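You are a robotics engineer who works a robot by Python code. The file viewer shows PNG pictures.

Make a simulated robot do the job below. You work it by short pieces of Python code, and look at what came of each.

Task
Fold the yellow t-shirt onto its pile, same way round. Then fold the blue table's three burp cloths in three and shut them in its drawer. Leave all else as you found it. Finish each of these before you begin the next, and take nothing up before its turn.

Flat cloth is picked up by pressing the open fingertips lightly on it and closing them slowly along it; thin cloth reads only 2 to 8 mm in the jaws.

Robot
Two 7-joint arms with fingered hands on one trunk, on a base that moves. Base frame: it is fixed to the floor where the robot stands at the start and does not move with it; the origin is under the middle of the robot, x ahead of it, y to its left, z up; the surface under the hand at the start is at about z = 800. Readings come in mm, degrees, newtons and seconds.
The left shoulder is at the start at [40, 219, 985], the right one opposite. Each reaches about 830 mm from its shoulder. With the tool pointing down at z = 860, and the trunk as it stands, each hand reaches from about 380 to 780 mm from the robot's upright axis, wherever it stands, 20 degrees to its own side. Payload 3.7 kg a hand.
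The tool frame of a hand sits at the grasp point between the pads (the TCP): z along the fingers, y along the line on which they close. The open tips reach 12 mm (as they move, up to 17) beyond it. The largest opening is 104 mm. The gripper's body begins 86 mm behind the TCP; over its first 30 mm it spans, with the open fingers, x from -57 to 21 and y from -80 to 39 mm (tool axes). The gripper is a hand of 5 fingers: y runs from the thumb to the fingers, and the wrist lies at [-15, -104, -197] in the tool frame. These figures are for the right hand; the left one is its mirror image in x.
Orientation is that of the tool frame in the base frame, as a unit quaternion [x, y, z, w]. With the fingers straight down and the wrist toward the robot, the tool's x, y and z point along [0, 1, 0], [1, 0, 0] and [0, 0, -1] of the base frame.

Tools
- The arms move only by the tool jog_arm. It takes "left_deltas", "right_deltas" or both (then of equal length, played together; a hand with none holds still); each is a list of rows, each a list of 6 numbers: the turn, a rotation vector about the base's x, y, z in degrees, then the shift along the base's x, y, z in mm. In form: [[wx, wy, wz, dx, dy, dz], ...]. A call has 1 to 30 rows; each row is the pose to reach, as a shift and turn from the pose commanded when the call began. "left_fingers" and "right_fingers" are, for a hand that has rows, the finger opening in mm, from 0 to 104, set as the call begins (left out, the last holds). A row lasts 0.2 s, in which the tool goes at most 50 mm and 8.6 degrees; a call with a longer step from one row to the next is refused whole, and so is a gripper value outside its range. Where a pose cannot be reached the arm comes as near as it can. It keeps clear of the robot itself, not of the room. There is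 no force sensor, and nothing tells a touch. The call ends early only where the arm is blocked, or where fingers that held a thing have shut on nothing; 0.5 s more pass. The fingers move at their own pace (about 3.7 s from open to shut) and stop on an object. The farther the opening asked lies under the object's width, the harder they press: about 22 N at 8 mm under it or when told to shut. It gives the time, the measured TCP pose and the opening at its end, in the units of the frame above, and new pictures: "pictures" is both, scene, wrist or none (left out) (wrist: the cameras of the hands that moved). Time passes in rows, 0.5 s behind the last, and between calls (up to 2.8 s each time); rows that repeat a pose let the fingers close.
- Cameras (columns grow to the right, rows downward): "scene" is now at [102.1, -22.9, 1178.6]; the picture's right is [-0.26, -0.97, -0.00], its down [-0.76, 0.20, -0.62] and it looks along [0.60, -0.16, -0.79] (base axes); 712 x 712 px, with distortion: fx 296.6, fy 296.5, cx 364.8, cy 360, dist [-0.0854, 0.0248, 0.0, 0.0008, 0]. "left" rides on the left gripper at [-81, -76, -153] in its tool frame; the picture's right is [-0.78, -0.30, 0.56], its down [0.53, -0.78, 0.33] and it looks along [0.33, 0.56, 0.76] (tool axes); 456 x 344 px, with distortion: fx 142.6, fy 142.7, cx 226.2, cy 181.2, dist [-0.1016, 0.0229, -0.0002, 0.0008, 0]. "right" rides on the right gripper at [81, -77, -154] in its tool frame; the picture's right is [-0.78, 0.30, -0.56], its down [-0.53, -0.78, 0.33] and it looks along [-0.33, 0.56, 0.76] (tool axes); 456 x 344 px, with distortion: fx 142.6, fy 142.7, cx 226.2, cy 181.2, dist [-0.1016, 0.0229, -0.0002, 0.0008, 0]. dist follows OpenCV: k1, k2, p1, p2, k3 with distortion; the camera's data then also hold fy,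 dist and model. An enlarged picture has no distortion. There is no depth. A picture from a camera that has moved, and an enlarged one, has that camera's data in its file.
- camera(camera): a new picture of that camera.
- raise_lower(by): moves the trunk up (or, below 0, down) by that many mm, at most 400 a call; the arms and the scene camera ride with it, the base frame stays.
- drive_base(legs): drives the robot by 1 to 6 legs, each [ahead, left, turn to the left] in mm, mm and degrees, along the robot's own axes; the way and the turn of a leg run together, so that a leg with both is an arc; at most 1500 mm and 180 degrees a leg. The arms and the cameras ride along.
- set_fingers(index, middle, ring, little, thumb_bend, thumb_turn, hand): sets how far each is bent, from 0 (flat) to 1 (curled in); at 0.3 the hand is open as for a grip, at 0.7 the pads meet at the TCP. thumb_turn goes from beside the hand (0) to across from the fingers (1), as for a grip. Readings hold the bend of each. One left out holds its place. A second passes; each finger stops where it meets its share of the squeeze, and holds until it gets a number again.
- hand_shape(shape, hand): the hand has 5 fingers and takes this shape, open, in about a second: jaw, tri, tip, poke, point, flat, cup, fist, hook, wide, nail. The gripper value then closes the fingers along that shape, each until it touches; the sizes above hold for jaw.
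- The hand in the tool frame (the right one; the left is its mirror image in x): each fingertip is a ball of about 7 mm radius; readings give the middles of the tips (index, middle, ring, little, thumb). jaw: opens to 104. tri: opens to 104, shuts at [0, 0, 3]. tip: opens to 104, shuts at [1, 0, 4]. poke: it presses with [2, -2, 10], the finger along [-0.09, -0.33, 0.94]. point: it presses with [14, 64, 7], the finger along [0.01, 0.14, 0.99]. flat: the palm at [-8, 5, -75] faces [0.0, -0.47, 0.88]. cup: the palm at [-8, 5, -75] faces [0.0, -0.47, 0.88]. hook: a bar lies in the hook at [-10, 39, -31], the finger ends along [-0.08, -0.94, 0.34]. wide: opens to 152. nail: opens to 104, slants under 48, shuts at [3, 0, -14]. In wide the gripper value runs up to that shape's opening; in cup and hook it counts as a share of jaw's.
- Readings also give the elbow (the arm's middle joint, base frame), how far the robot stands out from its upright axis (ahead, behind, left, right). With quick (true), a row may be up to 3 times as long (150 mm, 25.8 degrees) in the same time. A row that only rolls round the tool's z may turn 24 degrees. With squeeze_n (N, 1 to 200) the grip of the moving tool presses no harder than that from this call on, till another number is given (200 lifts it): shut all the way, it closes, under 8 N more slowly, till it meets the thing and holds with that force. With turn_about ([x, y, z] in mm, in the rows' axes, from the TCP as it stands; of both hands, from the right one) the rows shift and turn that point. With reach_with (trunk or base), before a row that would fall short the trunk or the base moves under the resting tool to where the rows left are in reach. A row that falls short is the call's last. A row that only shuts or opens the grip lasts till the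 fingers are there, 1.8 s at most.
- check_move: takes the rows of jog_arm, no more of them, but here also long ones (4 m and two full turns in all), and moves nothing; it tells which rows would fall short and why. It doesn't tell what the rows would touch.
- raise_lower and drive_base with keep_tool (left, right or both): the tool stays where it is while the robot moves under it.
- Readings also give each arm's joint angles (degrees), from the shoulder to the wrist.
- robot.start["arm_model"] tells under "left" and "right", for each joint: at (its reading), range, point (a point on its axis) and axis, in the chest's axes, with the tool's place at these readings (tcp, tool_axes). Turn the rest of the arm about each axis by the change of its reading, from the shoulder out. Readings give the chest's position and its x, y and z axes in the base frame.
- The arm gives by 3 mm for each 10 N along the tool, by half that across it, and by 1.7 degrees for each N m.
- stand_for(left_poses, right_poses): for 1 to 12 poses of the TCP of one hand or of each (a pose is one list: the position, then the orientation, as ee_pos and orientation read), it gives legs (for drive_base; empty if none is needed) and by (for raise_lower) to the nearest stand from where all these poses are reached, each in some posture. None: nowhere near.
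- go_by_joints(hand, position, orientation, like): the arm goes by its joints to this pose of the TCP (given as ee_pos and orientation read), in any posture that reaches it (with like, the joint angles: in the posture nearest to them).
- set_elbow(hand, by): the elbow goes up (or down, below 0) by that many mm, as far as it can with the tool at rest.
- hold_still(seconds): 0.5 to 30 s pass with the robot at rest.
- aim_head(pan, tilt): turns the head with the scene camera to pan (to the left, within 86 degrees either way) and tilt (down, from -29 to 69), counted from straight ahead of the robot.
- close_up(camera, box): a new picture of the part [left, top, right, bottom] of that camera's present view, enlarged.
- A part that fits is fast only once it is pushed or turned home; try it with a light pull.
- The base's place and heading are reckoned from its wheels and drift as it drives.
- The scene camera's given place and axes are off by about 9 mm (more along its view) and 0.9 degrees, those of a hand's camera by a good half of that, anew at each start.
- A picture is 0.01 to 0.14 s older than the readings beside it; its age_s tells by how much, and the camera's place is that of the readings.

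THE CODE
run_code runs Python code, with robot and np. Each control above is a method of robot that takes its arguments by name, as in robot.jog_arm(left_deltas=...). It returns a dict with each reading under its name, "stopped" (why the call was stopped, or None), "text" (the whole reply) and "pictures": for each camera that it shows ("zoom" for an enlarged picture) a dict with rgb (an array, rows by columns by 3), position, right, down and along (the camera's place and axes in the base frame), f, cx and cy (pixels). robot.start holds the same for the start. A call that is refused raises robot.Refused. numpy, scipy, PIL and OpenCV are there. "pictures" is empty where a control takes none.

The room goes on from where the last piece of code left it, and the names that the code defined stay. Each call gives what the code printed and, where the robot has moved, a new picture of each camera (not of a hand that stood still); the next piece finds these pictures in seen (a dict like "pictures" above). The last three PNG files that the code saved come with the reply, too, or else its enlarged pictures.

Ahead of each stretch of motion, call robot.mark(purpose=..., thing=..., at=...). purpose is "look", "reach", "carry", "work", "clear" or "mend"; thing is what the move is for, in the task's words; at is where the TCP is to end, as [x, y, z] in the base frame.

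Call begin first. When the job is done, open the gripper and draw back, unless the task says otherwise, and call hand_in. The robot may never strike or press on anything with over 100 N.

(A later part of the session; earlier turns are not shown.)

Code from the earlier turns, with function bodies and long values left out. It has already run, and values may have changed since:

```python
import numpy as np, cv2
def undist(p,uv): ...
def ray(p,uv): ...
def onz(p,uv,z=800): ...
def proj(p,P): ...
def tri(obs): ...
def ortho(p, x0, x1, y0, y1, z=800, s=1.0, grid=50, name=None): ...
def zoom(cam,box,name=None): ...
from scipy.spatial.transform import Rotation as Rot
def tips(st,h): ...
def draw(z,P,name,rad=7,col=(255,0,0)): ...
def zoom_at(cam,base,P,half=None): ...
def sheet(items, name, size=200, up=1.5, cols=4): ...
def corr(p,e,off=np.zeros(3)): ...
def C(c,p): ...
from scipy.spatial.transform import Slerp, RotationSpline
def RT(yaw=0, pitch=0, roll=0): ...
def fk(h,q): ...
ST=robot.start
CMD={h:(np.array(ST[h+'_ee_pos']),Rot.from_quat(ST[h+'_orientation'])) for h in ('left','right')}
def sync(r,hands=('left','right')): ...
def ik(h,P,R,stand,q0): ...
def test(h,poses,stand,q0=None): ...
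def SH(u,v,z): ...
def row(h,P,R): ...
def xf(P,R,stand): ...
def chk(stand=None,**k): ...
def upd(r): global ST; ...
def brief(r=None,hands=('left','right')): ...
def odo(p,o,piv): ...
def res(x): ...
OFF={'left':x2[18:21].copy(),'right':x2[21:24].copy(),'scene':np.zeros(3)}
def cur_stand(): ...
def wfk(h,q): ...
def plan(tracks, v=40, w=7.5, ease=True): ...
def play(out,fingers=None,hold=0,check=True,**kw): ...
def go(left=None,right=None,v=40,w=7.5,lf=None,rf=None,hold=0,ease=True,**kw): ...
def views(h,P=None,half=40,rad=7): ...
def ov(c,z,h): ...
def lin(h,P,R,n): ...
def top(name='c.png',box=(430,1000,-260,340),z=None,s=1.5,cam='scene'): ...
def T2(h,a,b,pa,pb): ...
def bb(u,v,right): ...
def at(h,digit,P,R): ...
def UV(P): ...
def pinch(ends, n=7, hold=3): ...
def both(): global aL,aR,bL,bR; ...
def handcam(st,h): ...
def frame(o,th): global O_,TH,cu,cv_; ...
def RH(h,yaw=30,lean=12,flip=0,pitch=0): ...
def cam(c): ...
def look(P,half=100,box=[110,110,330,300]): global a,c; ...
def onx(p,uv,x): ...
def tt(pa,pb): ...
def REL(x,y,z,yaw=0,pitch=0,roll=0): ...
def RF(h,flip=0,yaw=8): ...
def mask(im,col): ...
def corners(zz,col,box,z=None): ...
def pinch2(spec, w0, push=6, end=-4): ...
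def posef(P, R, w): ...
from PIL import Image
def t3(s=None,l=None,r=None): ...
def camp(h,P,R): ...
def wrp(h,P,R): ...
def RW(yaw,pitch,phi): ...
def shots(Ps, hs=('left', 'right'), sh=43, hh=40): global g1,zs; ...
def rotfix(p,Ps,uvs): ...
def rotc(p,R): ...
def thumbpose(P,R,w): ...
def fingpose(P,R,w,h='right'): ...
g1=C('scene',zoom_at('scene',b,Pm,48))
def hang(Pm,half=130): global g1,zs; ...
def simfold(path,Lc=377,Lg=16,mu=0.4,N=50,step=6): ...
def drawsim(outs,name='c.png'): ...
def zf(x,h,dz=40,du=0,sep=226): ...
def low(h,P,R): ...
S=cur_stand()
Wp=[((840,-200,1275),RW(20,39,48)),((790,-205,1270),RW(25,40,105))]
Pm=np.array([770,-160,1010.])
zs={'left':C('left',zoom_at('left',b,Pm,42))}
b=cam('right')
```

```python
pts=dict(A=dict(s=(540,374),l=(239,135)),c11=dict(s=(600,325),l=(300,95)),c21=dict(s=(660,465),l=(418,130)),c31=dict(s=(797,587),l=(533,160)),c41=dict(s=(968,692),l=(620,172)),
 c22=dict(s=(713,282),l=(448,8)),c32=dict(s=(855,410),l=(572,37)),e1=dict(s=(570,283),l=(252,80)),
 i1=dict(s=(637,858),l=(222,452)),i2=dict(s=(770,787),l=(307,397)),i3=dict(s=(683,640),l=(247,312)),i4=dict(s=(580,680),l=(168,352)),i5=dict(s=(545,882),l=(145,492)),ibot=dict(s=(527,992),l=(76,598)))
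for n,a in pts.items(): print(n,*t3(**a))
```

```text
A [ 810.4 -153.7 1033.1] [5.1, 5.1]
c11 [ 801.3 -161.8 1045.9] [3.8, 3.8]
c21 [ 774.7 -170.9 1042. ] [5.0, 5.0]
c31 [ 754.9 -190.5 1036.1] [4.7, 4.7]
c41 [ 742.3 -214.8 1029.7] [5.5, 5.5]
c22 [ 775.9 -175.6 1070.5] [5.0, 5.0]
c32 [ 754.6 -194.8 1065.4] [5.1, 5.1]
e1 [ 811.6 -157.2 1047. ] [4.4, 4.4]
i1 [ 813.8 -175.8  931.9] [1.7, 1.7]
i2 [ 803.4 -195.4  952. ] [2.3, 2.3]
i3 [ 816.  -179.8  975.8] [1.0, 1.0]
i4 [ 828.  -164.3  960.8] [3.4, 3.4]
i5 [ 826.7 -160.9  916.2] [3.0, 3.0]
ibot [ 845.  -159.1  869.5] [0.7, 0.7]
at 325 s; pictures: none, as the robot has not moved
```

```python
S=cur_stand()
for W2 in [((770,-205,1270),RW(20,42,150)),((760,-205,1265),RW(15,48,165)),((760,-215,1250),RW(20,50,165))]:
    test('right',[W2],S); chk(right=[W2])
for yw in (-20,-35,-50):
    Rh=RT(yw,5,-92); test('left',[((775,-40,1060),RT(-25,18,-70)),((770,-165,1052),Rh)],S)
```

```text
right [ 770 -205 1270] [ 125.   18.  -82.   54.  121. -108. -124.] err 0.0 elbow [ 552. -425. 1313.]
every row is in reach
right fingertips at the last pose, as now bent (base frame): [[771.0, -209.0, 1264.0], [772.0, -192.0, 1268.0], [772.0, -180.0, 1280.0], [763.0, -168.0, 1292.0], [774.0, -203.0, 1270.0]]
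right [ 760 -205 1265] [ 128.   20.  -86.   66.  117. -104. -127.] err 0.0 elbow [ 540. -439. 1324.]
every row is in reach
right fingertips at the last pose, as now bent (base frame): [[762.0, -210.0, 1260.0], [761.0, -192.0, 1262.0], [758.0, -179.0, 1271.0], [747.0, -166.0, 1280.0], [763.0, -203.0, 1265.0]]
right [ 760 -215 1250] [ 126.   25.  -84.   72.  116. -102. -130.] err 0.0 elbow [ 541. -464. 1309.]
every row is in reach
right fingertips at the last pose, as now bent (base frame): [[763.0, -220.0, 1245.0], [760.0, -202.0, 1247.0], [755.0, -189.0, 1256.0], [743.0, -178.0, 1265.0], [763.0, -213.0, 1250.0]]
left [ 775  -40 1060] [  95.   46. -108.   80.   14.   45.  138.] err 0.0 elbow [ 493.  305. 1147.]
left [ 770 -165 1052] [  86.   33. -105.   83.   38.   33.  135.] err 0.0 elbow [ 539.  248. 1110.]
left [ 775  -40 1060] [  95.   46. -108.   80.   14.   45.  138.] err 0.0 elbow [ 493.  305. 1147.]
left [ 770 -165 1052] [  87.   24. -109.   64.   26.   56.  151.] err 0.0 elbow [ 563.  203. 1114.]
left [ 775  -40 1060] [  95.   46. -108.   80.   14.   45.  138.] err 0.0 elbow [ 493.  305. 1147.]
left [ 770 -165 1052] [  83.   10. -103.   35.   15.   83.  162.] err 0.0 elbow [ 583.  127. 1090.]
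at 325 s; pictures: scene
```

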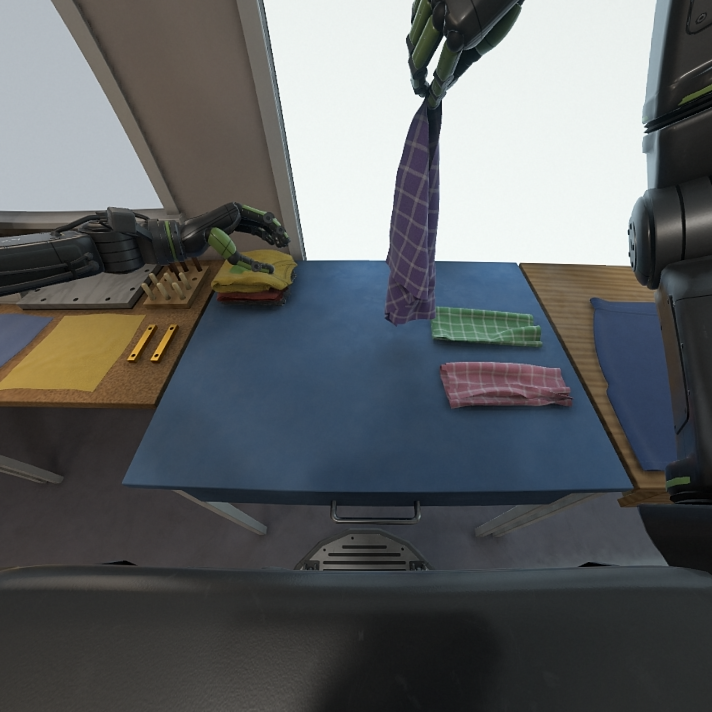

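```python
robot.mark(purpose='reach',thing='purple burp cloth',at=[780,-85,1058])
go(right=[((775,-205,1270),RW(20,44,155))],left=[((782,-75,1058),RT(-22,8,-90))],v=20,w=6.5,lf=36)
brief(); print(ST['right_fingertips'])
```

```text
t 327.4 base [243.0, -148.2, 3.1] chest [246.7, -145.9, 1133.2]
left [ 782.7  -75.3 1057.9] d [ 0.7 -0.3 -0.1] w 35.7 q [  95.   38. -119.   76.   39.   51.  137.] elb [ 521.  270. 1146.]
right [ 775.5 -206.7 1269.8] d [ 0.5 -1.7 -0.2] w 0.0 q [ 122.   17.  -75.   54.  113. -111. -127.] elb [ 558. -421. 1304.]
[[4.8, 2.1, 4.0], [-13.3, 2.8, 6.4], [-27.7, -0.3, -0.2], [-43.4, 1.9, -12.0], [-2.7, -2.1, 2.5]]
at 327 s; pictures: scene, right, left
```

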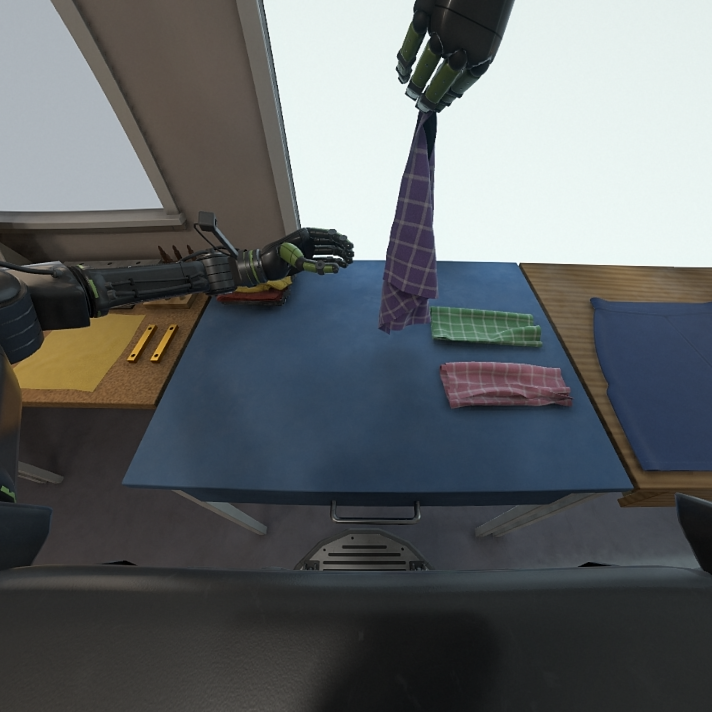

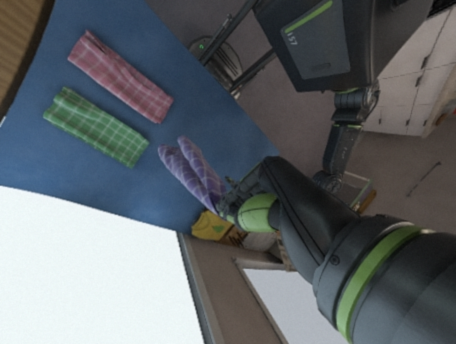

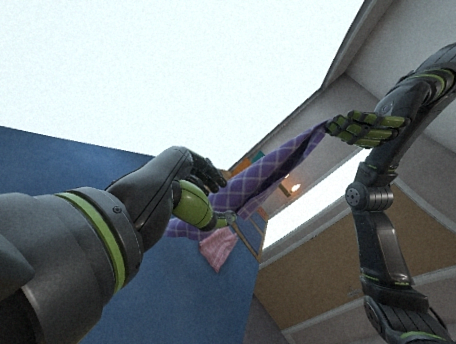

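```python
Pm=np.array([775,-150,1040.])
hang(Pm,60)
b=cam('left'); zs={'left':C('left',zoom_at('left',b,Pm,55))}
b=cam('right'); zs['right']=C('right',zoom_at('right',b,Pm,50))
Image.fromarray(np.vstack([cv2.resize(zs[h]['rgb'],None,fx=2,fy=2,interpolation=cv2.INTER_CUBIC) for h in ('left','right')])).save('b.png')
print(zs['left']['position'],zs['right']['position'])
```

```text
[ 745.7  103.5 1125.5] [ 734.6 -328.  1402.5]
at 331 s; pictures: a.png, b.png
```

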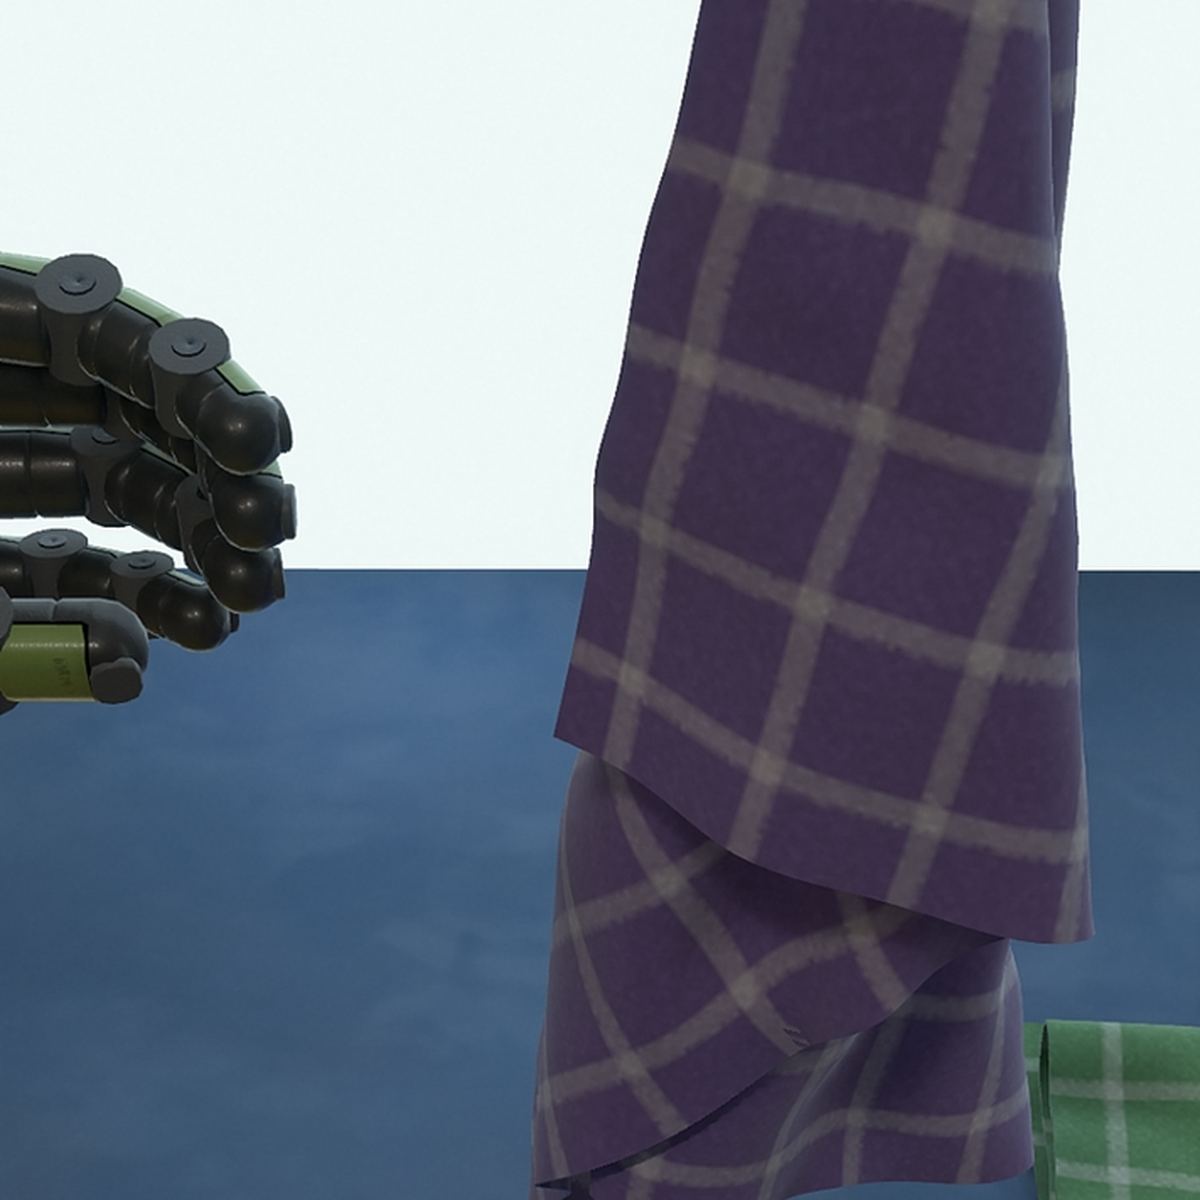

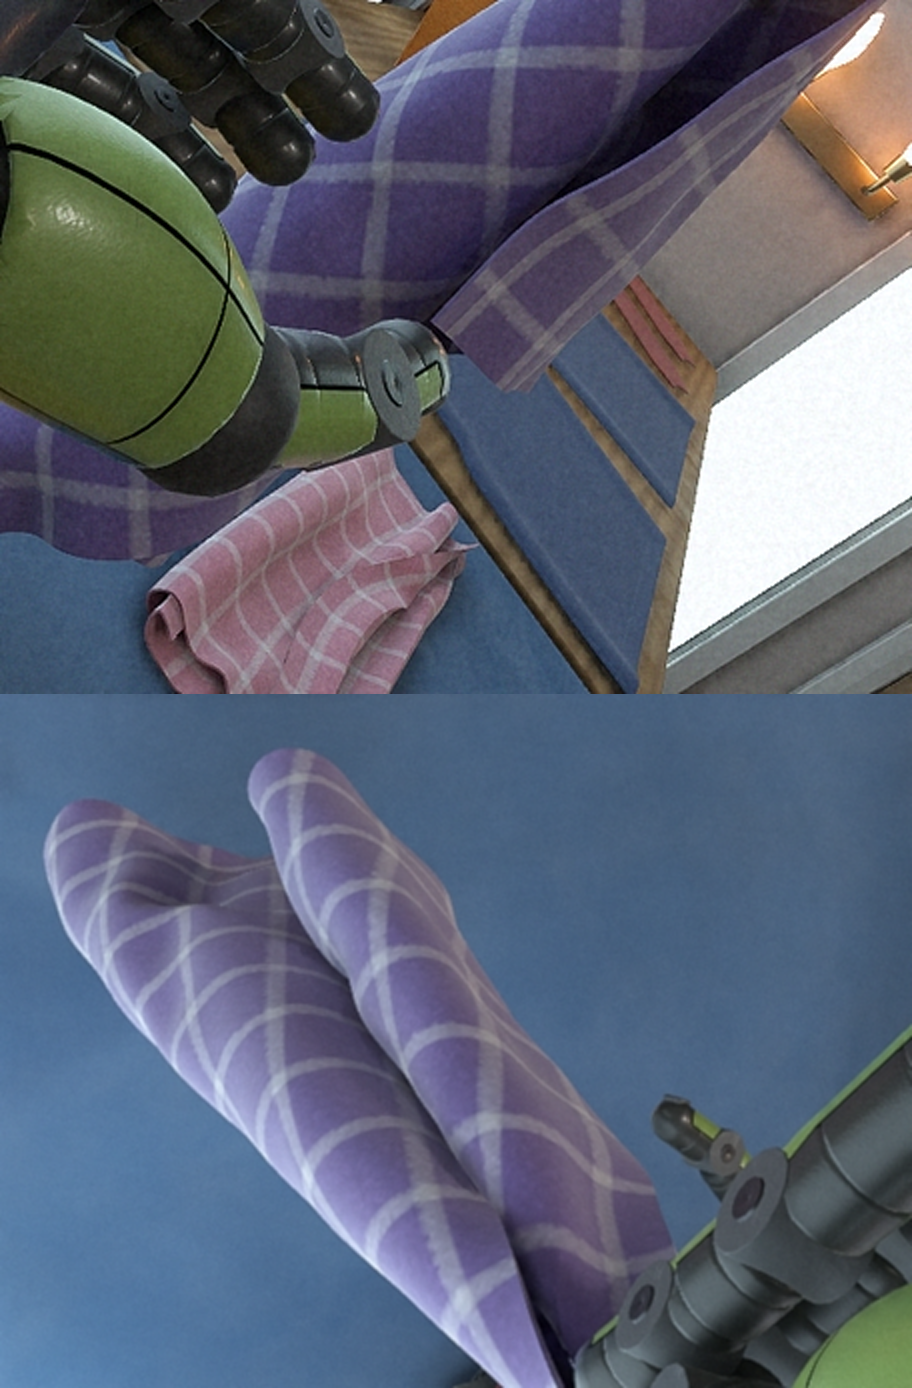

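```python
tp=tips(ST,'left')
zs['left']['position']=np.array(zs['left']['position'])-OFF['left']
print('left',(proj(zs['left'],tp)+.5)*2); print('scene',(proj(g1,tp)+.5)*1200/712)
g1=rotc(g1,rotfix(g1,tp,(np.array([(240,432),(255,510),(245,572),(200,612),(108,640)])+.5)*712/1200-.5))
for n,a in dict(idx=dict(s=(240,432),l=(343,105)),thumb=dict(s=(108,640),l=(412,362)),A=dict(s=(554,736),l=(432,322)),e1=dict(s=(573,650),l=(470,275)),c11=dict(s=(632,685),l=(493,290)),e2=dict(s=(595,500),l=(568,197)),c12=dict(s=(652,535),l=(588,218)),
  e3=dict(s=(627,335),l=(680,135)),c13=dict(s=(695,368),l=(695,155)),c21=dict(s=(765,770),l=(537,337)),i1=dict(s=(668,885),l=(370,287)),i2=dict(s=(570,915),l=(262,280))).items(): print(n,*t3(**a))
print(tp.round())
```

```text
left [[342.9 111.1]
 [278.3 154.7]
 [198.1 191.4]
 [ 93.  209.8]
 [406.6 372.9]]
scene [[229.1 391.2]
 [237.3 466.6]
 [238.3 538.4]
 [193.  585.3]
 [ 93.5 602.2]]
idx [ 803.8  -87.8 1067.3] [0.8, 0.8]
thumb [ 758.1  -69.5 1055.8] [1.0, 1.0]
A [ 766.9 -145.  1034.8] [2.2, 2.2]
e1 [ 770.5 -147.3 1048.8] [1.4, 1.4]
c11 [ 764.8 -157.8 1047.2] [2.4, 2.4]
e2 [ 770.4 -149.6 1077.3] [1.7, 1.7]
c12 [ 764.4 -159.1 1075.7] [2.3, 2.3]
e3 [ 766.5 -152.9 1106.1] [0.4, 0.4]
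c13 [ 761.5 -163.6 1104.5] [1.0, 1.0]
c21 [ 750.2 -180.6 1041.9] [2.9, 2.9]
i1 [ 779.3 -169.6 1008.2] [13.7, 13.7]
i2 [ 794.7 -152.7  990.5] [15.5, 15.5]
[[ 803.  -88. 1067.]
 [ 806.  -88. 1052.]
 [ 811.  -87. 1034.]
 [ 819.  -77. 1019.]
 [ 758.  -69. 1055.]]
at 331 s; pictures: none, as the robot has not moved
```

```python
Rh=RT(-28,4,-92); zt=Rh.apply([0,0,1]); yt=Rh.apply([0,1,0]); print(zt,yt)
Pg=np.array([761,-163.5,1057.]); Pin=Pg-6*yt
go(left=[(Pin-zt*55,RT(-26,5,-91)),(Pin-zt*26,Rh)],lf=20,v=16,hold=1)
brief(hands=['left']); print(tips(ST,'left').round())
hang(Pm,50)
b=cam('left'); zs={'left':C('left',zoom_at('left',b,Pg,40))}
Image.fromarray(cv2.resize(zs['left']['rgb'],None,fx=2,fy=2,interpolation=cv2.INTER_CUBIC)).save('b.png')
```

```text
[-0.5 -0.9  0. ] [ 0.9 -0.5  0.1]
t 333.0 base [243.0, -148.2, 3.1] chest [246.7, -146.1, 1133.2]
left [ 768.4 -138.4 1055.6] d [ 0.4 -0.6 -0.1] w 21.6 q [  94.   30. -118.   76.   39.   50.  141.] elb [ 545.  236. 1144.]
[[ 781. -149. 1063.]
 [ 781. -151. 1046.]
 [ 786. -149. 1031.]
 [ 794. -140. 1014.]
 [ 751. -133. 1054.]]
at 334 s; pictures: scene, left, a.png, b.png
```

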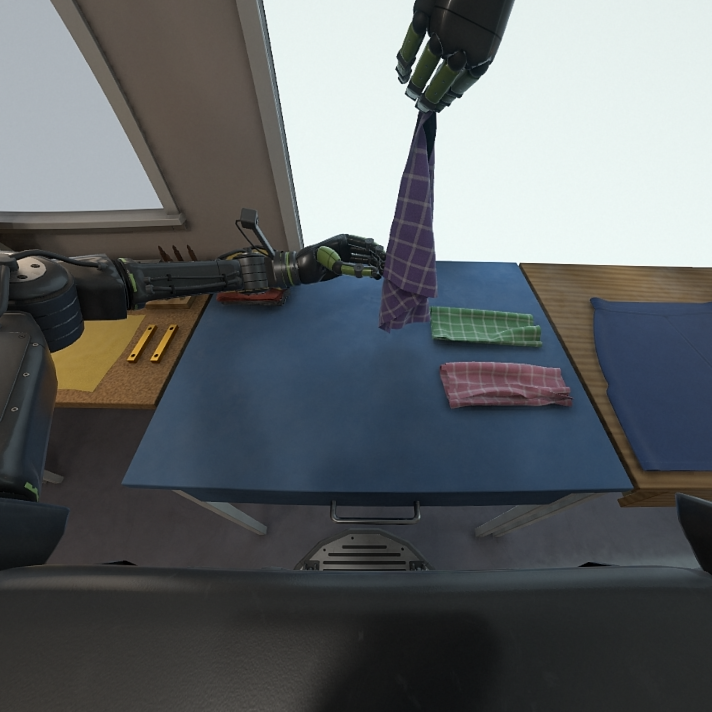

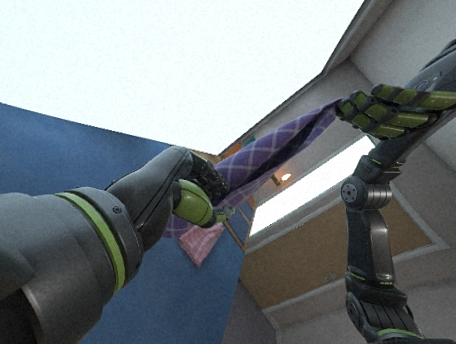

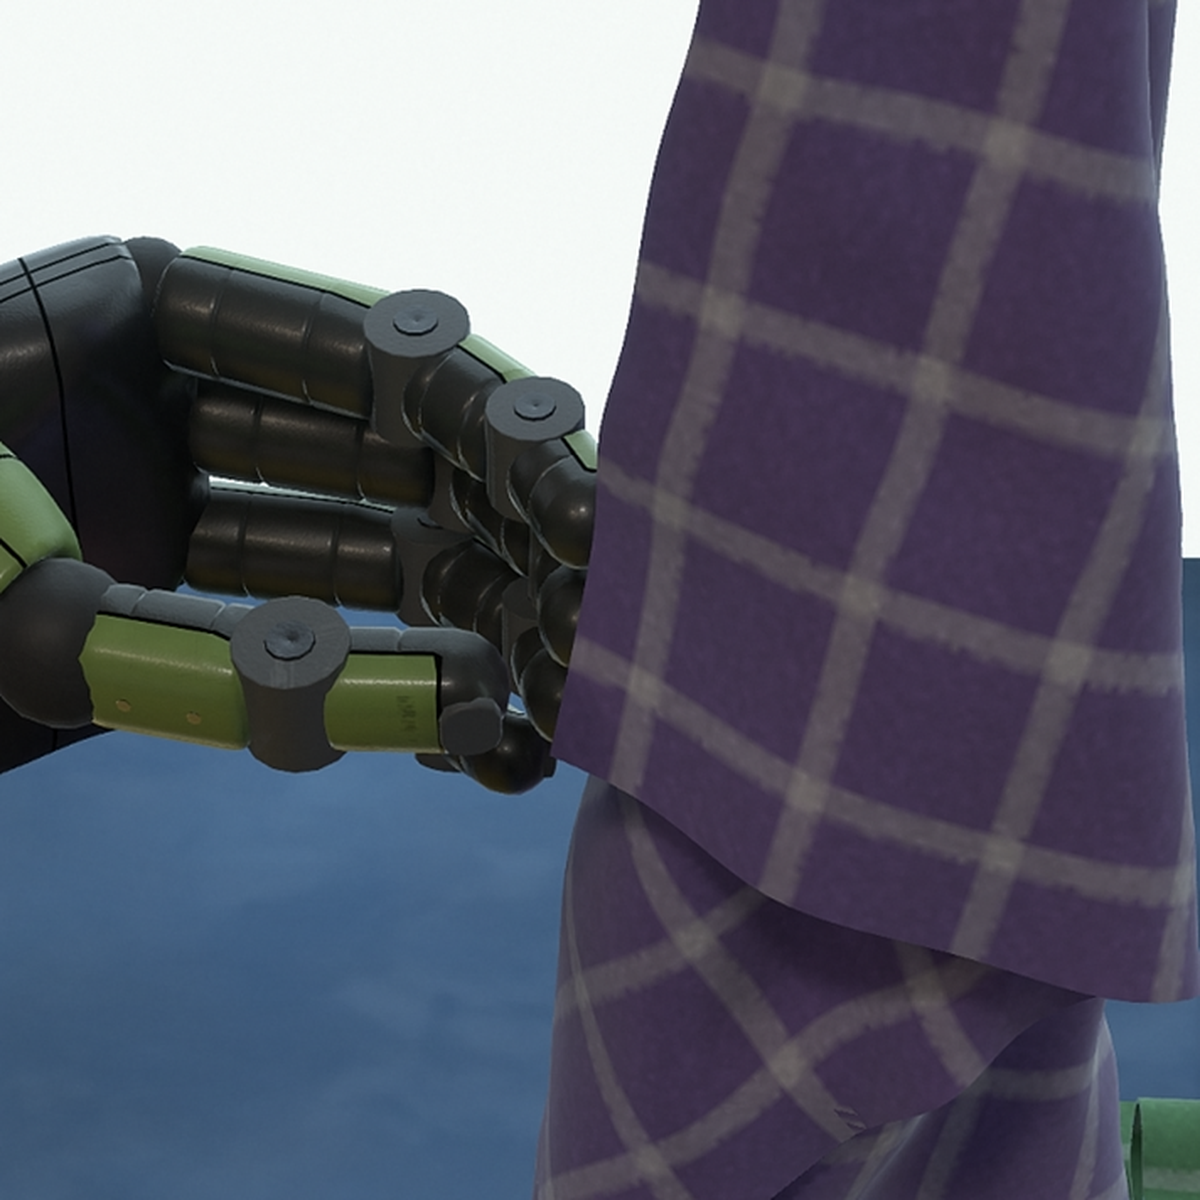

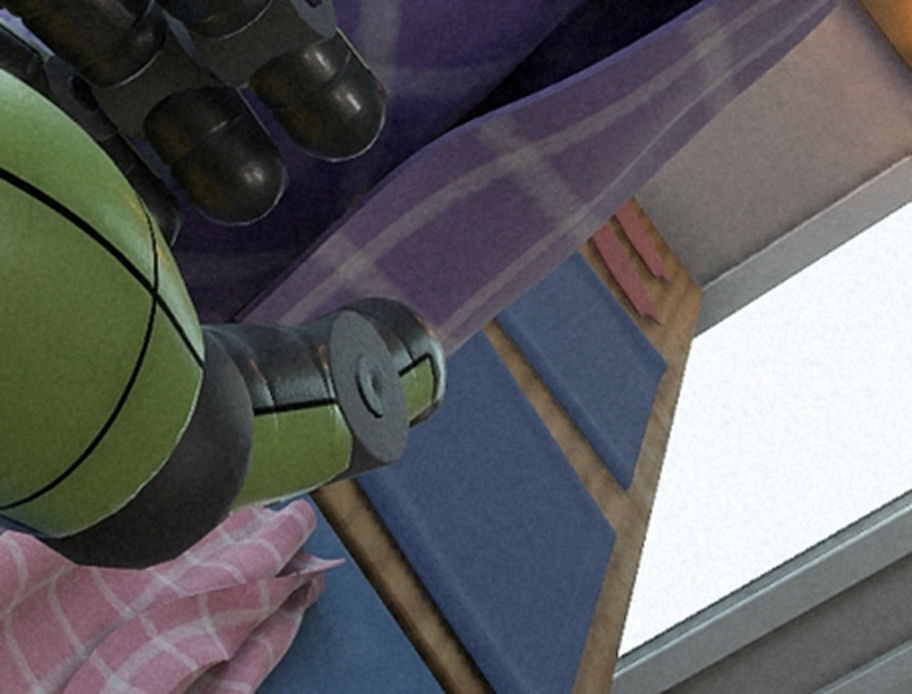

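```python
play({'left':lin('left',Pin-[0,0,1],Rh,3)+[(Pin+yt*2-[0,0,1],Rh)]})
play({'left':[(Pin+yt*k-[0,0,1],Rh) for k in (3,4,5,5)]},{'left':0},hold=3)
brief(hands=['left']); print(ST['left_fingertips'])
hang(Pm,50)
b=cam('left'); zs={'left':C('left',zoom_at('left',b,Pg,40))}
Image.fromarray(cv2.resize(zs['left']['rgb'],None,fx=2,fy=2,interpolation=cv2.INTER_CUBIC)).save('b.png')
```

```text
t 336.8 base [243.0, -148.2, 3.1] chest [246.7, -146.2, 1133.2]
left [ 759.9 -162.9 1056. ] d [-0.2  0.1  0.1] w 0.0 q [  93.   29. -116.   78.   40.   46.  139.] elb [ 549.  229. 1142.]
[[-5.5, 3.9, 3.8], [11.4, 0.2, 3.3], [27.6, 0.0, 0.6], [43.6, 0.9, -12.0], [0.9, -8.7, 2.1]]
at 338 s; pictures: scene, left, a.png, b.png
```

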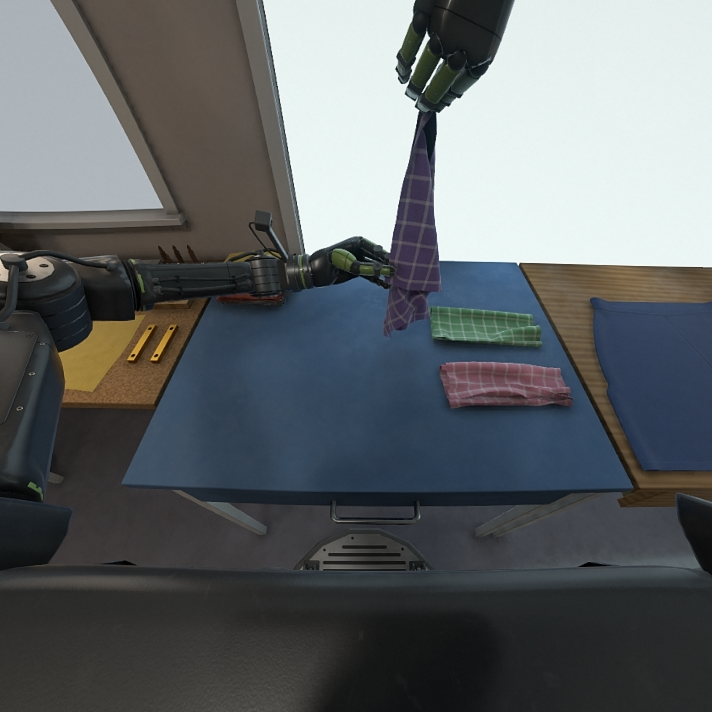

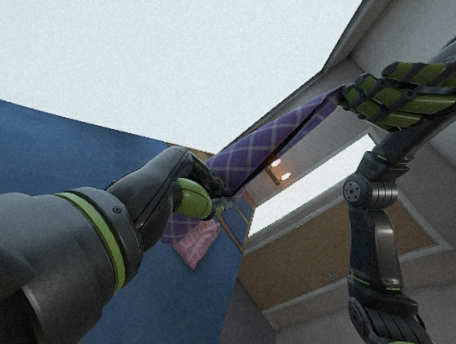

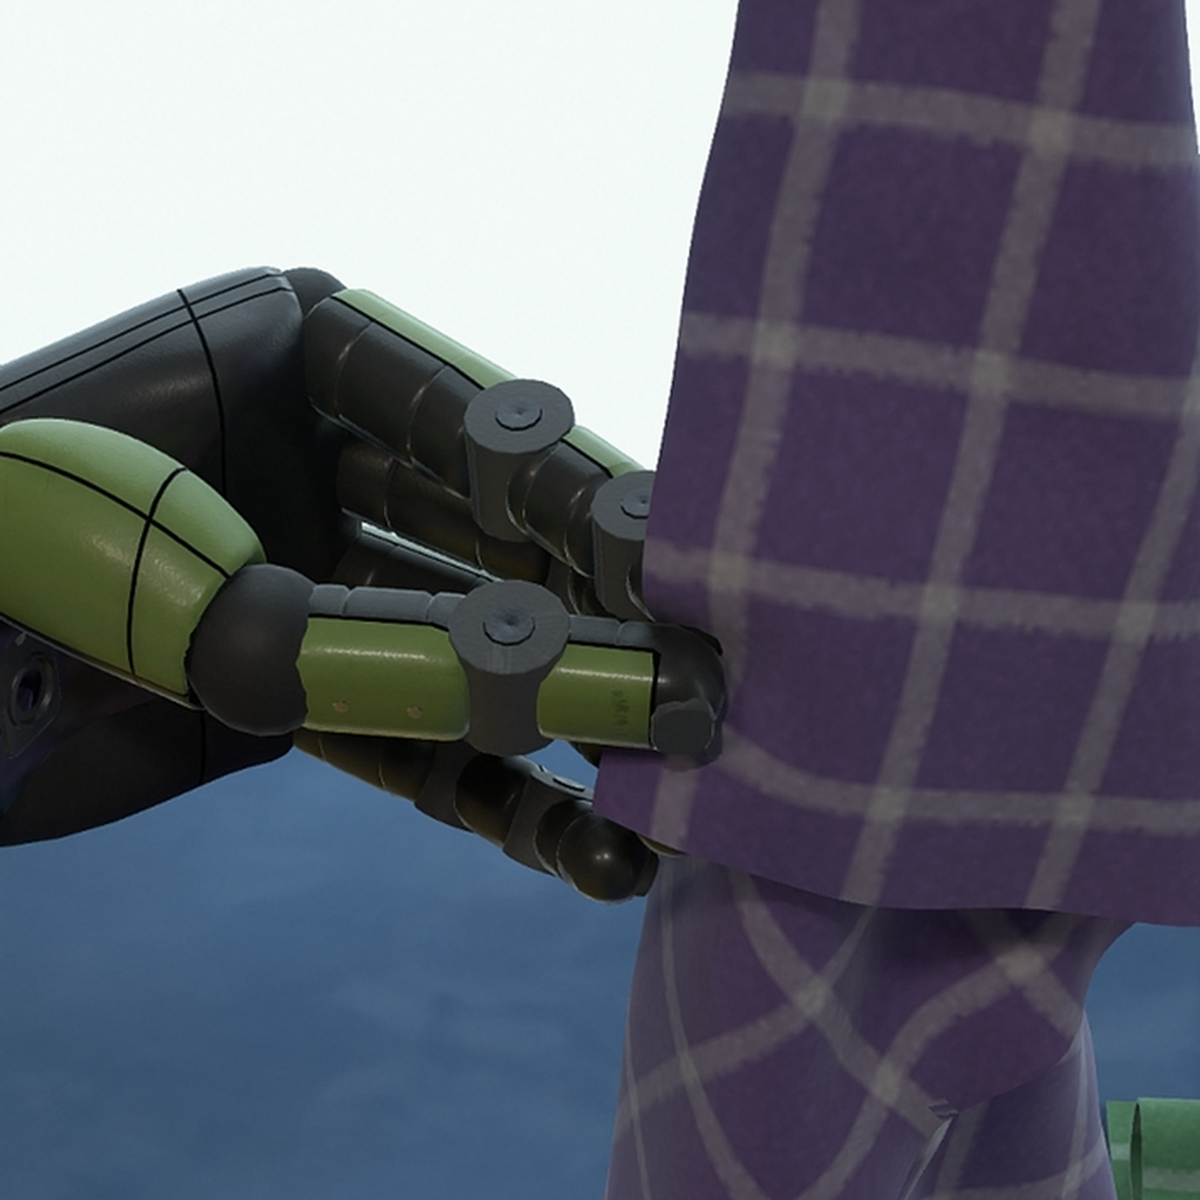

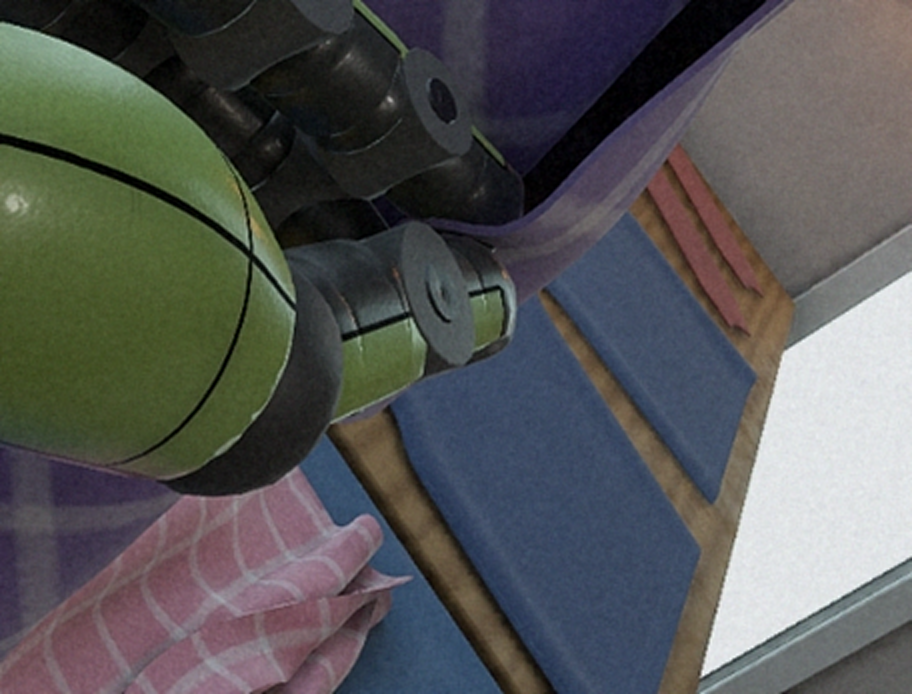

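```python
PR0=CMD['right'][0].copy();PL0=CMD['left'][0].copy(); RR0=CMD['right'][1]
PR1=np.array([890,-218,1228.]); RRz=RT(42,32,30); LL=[];LR=[]
sl=Slerp([0,1],Rot.concatenate([RR0,RRz]))
for t,RLk in [(.25,RT(-22,12,-76)),(.5,RT(-17,20,-55)),(.75,RT(-13,27,-33)),(1,RT(-10,33,-14))]:
    pr=PR0+(PR1-PR0)*t; th=np.radians(11.5+(90-11.5)*t); dx=-15*(1-t)**1.5-8*t; rr=np.sqrt((214+10*t**3)**2-dx**2)
    LR.append((pr,sl(min(1,t*1.15)))); LL.append((pr+[dx,rr*np.sin(th),-rr*np.cos(th)],RLk))
print([p.round() for p,_ in LL])
robot.mark(purpose='work',thing='purple burp cloth',at=LL[-1][0].tolist())
go(left=LL,right=LR,v=30,w=7)
brief(); print(ST['right_fingertips'])
hang(np.array([890,-105,1040.]),130)
```

```text
[array([ 792.,  -98., 1076.]), array([ 823.,  -45., 1113.]), array([ 853.,   -9., 1165.]), array([ 882.,    6., 1228.])]
left hand would fall short: row 21, 22 (row 21: joint 3, 7 at its end (1 is at the shoulder); short by 8.0 mm and 3.0 degrees; another posture of the arm reaches the last pose; with reach_with the robot looks for a place from which the rows are in reach)
left fingertips at the last pose, as now bent (base frame): [[885.0, -3.0, 1229.0], [888.0, 14.0, 1223.0], [890.0, 31.0, 1223.0], [890.0, 49.0, 1230.0], [878.0, 6.0, 1222.0]]
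right fingertips at the last pose, as now bent (base frame): [[888.0, -213.0, 1228.0], [902.0, -219.0, 1220.0], [912.0, -232.0, 1216.0], [925.0, -246.0, 1220.0], [891.0, -220.0, 1224.0]]
Traceback (most recent call last):
  File "code142", line 9, in <module>
    go(left=LL,right=LR,v=30,w=7)
    ~~^^^^^^^^^^^^^^^^^^^^^^^^^^^
  File "code16", line 44, in go
    return play(plan(tr,v,w,ease),f,hold,**kw)
  File "code16", line 33, in play
    if 'every row is in reach' not in c['text']: print(c['text']); raise RuntimeError('out of reach')
                                                                   ^^^^^^^^^^^^^^^^^^^^^^^^^^^^^^^^^^
RuntimeError: out of reach
at 338 s; pictures: scene
```

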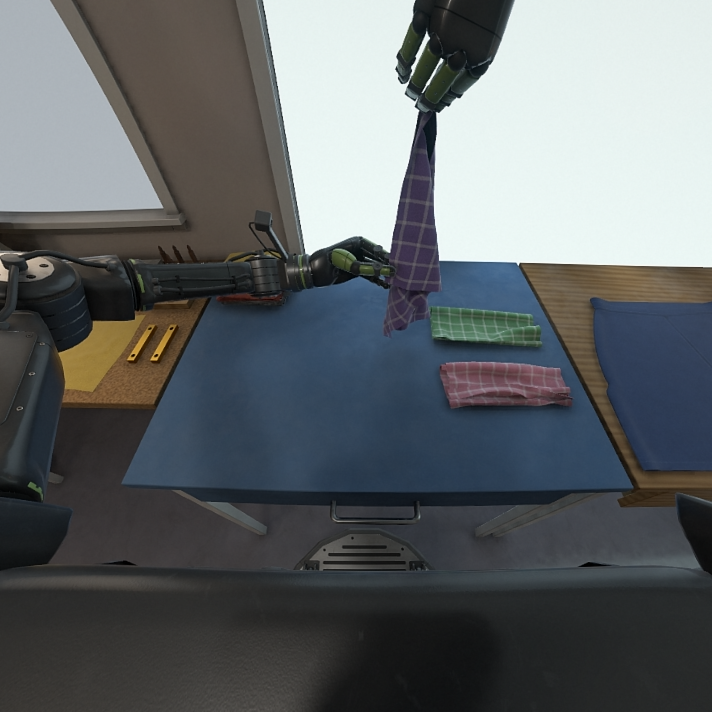

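```python
hd=np.radians(0.5); eu=np.array([np.cos(hd),np.sin(hd),0]); ev=np.array([-np.sin(hd),np.cos(hd),0]); YL=6
Z=[(890,390),(865,365),(785,342),(695,260),(693,245),(722,228),(810,170),(910,124),(912,96),(882,72),(815,48),(760,30)]
cands={'A':[RT(-22,12,-76),RT(-22,20,-60),RT(-25,27,-45),RT(-28,32,-30)],
 'B':[RT(-10,12,-76),RT(5,20,-55),RT(5,27,-33),RT(-8,33,-14)],
 'C':[RT(-15,25,-76),RT(-8,40,-55),RT(-8,42,-33),RT(-10,35,-14)],
 'D':[RT(-15,10,-70),RT(-8,15,-45),RT(-8,20,-25),RT(-10,30,-14)]}
for k,Rs in cands.items():
    L=[(p,R) for (p,_),R in zip(LL,Rs)]
    out=plan({'left':L,'right':LR},30,7)
    c=robot.check_move(**{h+'_deltas':[row(h,P,R) for P,R in out[h]] for h in out}); print(k,len(out['left']),c['text'].split('\n')[0][:200])
    L2=L+[(zf(x,h,0)[0],Rs[-1]) for x,h in Z]; R2=LR+[(zf(x,h,0)[1],RRz) for x,h in Z]
    c=robot.check_move(left_deltas=[row('left',*a) for a in L2],right_deltas=[row('right',*a) for a in R2]); print('   all:',c['text'].split('\n')[0][:200])
    test('left',L,cur_stand())
```

```text
A 22 every row is in reach
   all: every row is in reach
left [ 792.   -97.7 1076.4] [  98.   38. -112.   79.   24.   39.  141.] err 0.0 elbow [ 522.  271. 1163.]
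left [ 823.2  -45.  1112.9] [ 106.   41. -113.   75.   10.   39.  144.] err 0.0 elbow [ 505.  284. 1196.]
left [ 853.4   -9.3 1165.3] [ 113.   40. -112.   68.   -3.   41.  147.] err 0.0 elbow [ 500.  279. 1225.]
left [ 882.     5.9 1228. ] [ 119.   36. -111.   60.  -14.   42.  150.] err 0.0 elbow [ 501.  260. 1258.]
B 22 every row is in reach
   all: every row is in reach
left [ 792.   -97.7 1076.4] [  98.   44. -110.   93.   37.   20.  127.] err 0.0 elbow [ 501.  296. 1160.]
left [ 823.2  -45.  1112.9] [ 89.  51. -81. 104.  60. -24.  84.] err 0.0 elbow [ 474.  322. 1132.]
left [ 853.4   -9.3 1165.3] [ 92.  45. -70.  99.  57. -50.  69.] err 0.0 elbow [ 498.  300. 1150.]
left [ 882.     5.9 1228. ] [ 98.  38. -66.  86.  62. -56.  42.] err 0.0 elbow [ 520.  270. 1180.]
C 22 every row is in reach
   all: every row is in reach
left [ 792.   -97.7 1076.4] [  88.   43. -100.   87.   30.   30.  120.] err 0.0 elbow [ 507.  291. 1120.]
left [ 823.2  -45.  1112.9] [ 90.  52. -93.  97.  31.   8.  98.] err 0.0 elbow [ 472.  324. 1134.]
left [ 853.4   -9.3 1165.3] [ 92.  51. -78.  99.  62. -21.  55.] err 0.0 elbow [ 473.  322. 1145.]
left [ 882.     5.9 1228. ] [ 99.  40. -68.  87.  64. -51.  42.] err 0.0 elbow [ 514.  277. 1182.]
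D 22 left hand would fall short: row 18, 19, 20, 21, 22 (row 18: joint 3, 7 at its end (1 is at the shoulder); short by 6.0 mm and 2.0 degrees; another posture of the arm reaches the last pose; with reach_
   all: left hand would fall short: row 3, 4, 5, 6, 7, 8, 9, 10, 11 (row 3: joint 3, 7 at its end (1 is at the shoulder); short by 14.0 mm and 5.0 degrees; another posture of the arm reaches the last pose; wi
left [ 792.   -97.7 1076.4] [ 106.   41. -119.   89.   29.   25.  138.] err 0.0 elbow [ 507.  282. 1195.]
left [ 823.2  -45.  1112.9] [ 134.   34. -142.   94.   28.   13.  141.] err 0.0 elbow [ 469.  256. 1307.]
left [ 853.4   -9.3 1165.3] [ 142.   28. -147.   86.   -9.   14.  172.] err 14.5 elbow [ 453.  225. 1349.]
left [ 882.     5.9 1228. ] [ 145.   25. -147.   79.  -17.   14.  172.] err 22.0 elbow [ 448.  209. 1363.]
at 338 s; pictures: scene
```

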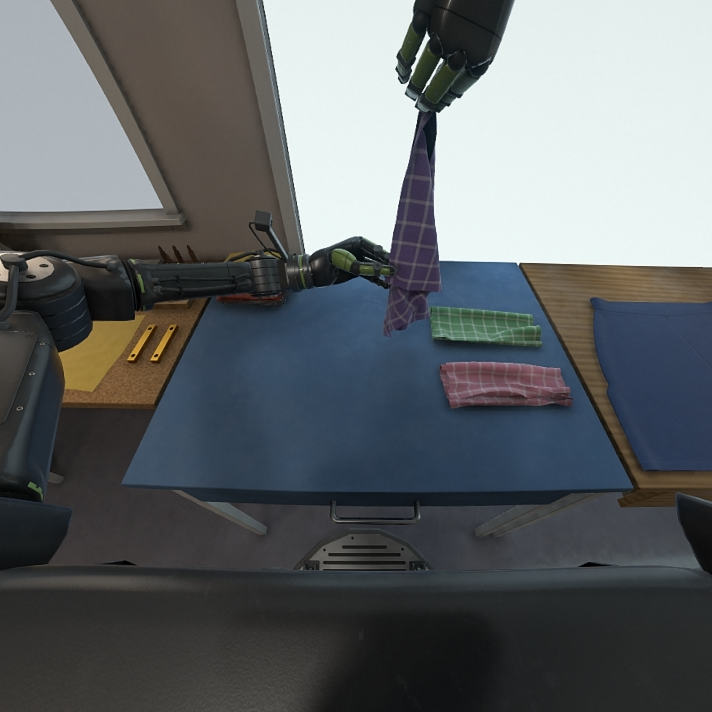

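```python
Rs=[RT(-12,18,-76),RT(0,30,-55),RT(0,35,-33),RT(-9,35,-14)]
L=[(p,R) for (p,_),R in zip(LL,Rs)]
go(left=L,right=LR,v=30,w=7)
brief(); print(ST['right_fingertips'])
hang(np.array([890,-105,1040.]),130)
```

```text
t 343.5 base [243.0, -148.2, 3.1] chest [246.8, -146.6, 1133.2]
left [ 882.4    5.6 1228.1] d [ 0.4 -0.3  0.1] w 0.0 q [ 135.   37. -122.   88.   80.  -24.   58.] elb [ 456.  263. 1311.]
right [ 890.3 -218.6 1228.3] d [ 0.3 -0.6  0.3] w 0.0 q [ 98.  31. -64.  51. 127. -62. -20.] elb [ 581. -496. 1182.]
[[4.9, 1.3, 3.2], [-14.1, 4.3, 6.0], [-27.7, -0.3, -0.2], [-43.4, 1.9, -12.0], [-3.1, 2.2, 0.3]]
at 344 s; pictures: scene, right, left, a.png
```

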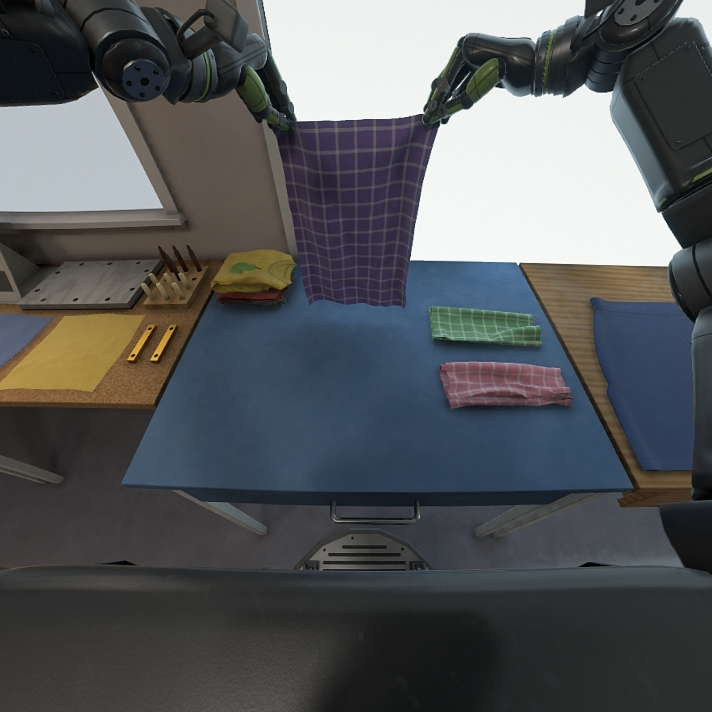

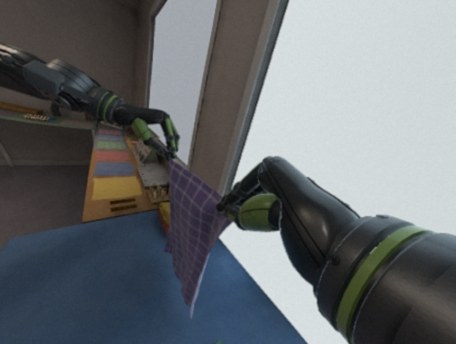

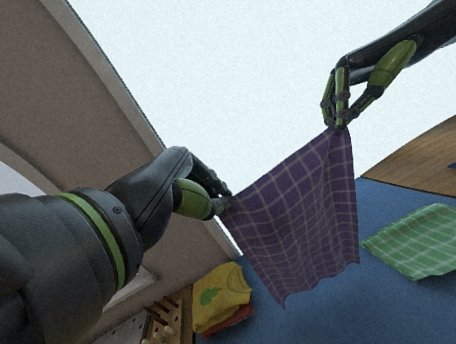

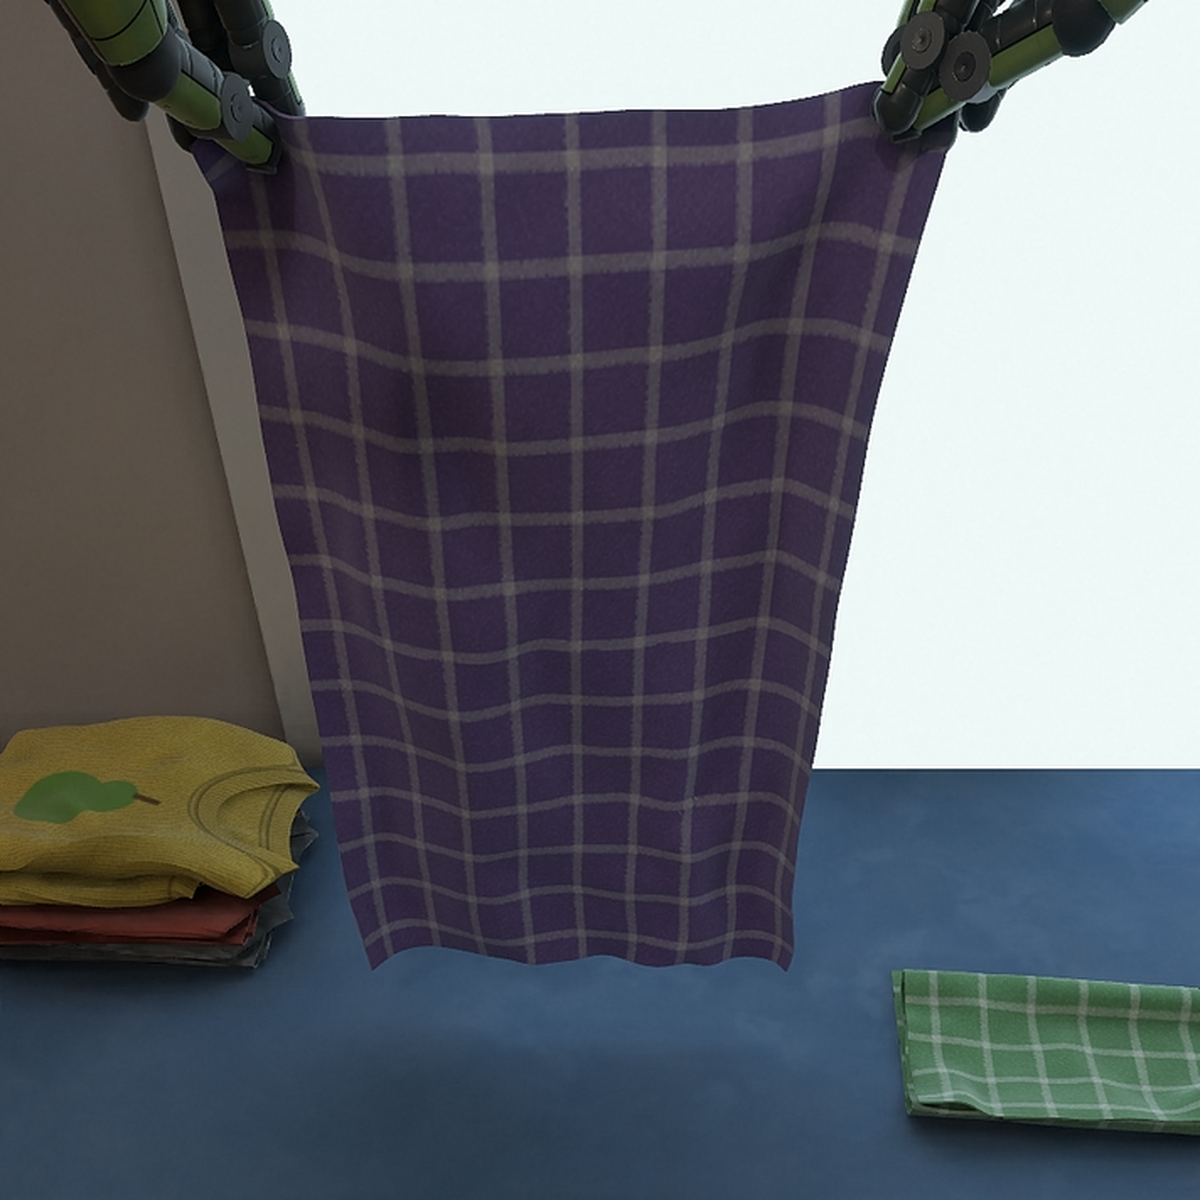

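```python
RLz=RT(-9,33,-14)
W_=[zf(x,h,0,sep=225) for x,h in [(897,392),(872,366),(785,342),(695,260)]]
robot.mark(purpose='work',thing='purple burp cloth',at=W_[-1][0].tolist())
go(left=[(a,R) for (a,b),R in zip(W_,[RLz,RLz,RT(-12,30,-14),RT(-15,24,-14)])],right=[(b,RRz) for a,b in W_],v=22)
brief(); print(ST['right_fingertips'])
zz=top('c.png',box=(640,1000,-300,80),z=801,s=2.5)
zs={}
for h,P in (('left',(830,15,801)),('right',(830,-230,801))):
    b=cam(h); zs[h]=C(h,zoom_at(h,b,np.array(P,float),50))
Image.fromarray(np.vstack([cv2.resize(zs[h]['rgb'],None,fx=2,fy=2,interpolation=cv2.INTER_CUBIC) for h in ('left','right')])).save('b.png')
ortho(zs['right'],700,980,-300,-80,801,3,name='a.png')
```

```text
t 347.7 base [243.0, -148.2, 3.1] chest [245.1, -146.7, 1135.0]
left [ 695.     4.  1058.7] d [-0.  -0.2 -0.3] w 0.0 q [ 130.   62. -123.  133.   48.  -36.   82.] elb [ 388.  354. 1231.]
right [ 696.5 -221.9 1059. ] d [-0.5 -1.1  0. ] w 0.0 q [ 73.  67. -69. 118. 118. -27.  -6.] elb [ 448. -640. 1103.]
[[4.9, 1.3, 3.2], [-14.1, 4.3, 6.0], [-27.7, -0.3, -0.2], [-43.4, 1.9, -12.0], [-3.1, 2.2, 0.3]]
at 349 s; pictures: scene, right, left, c.png, b.png, a.png
```

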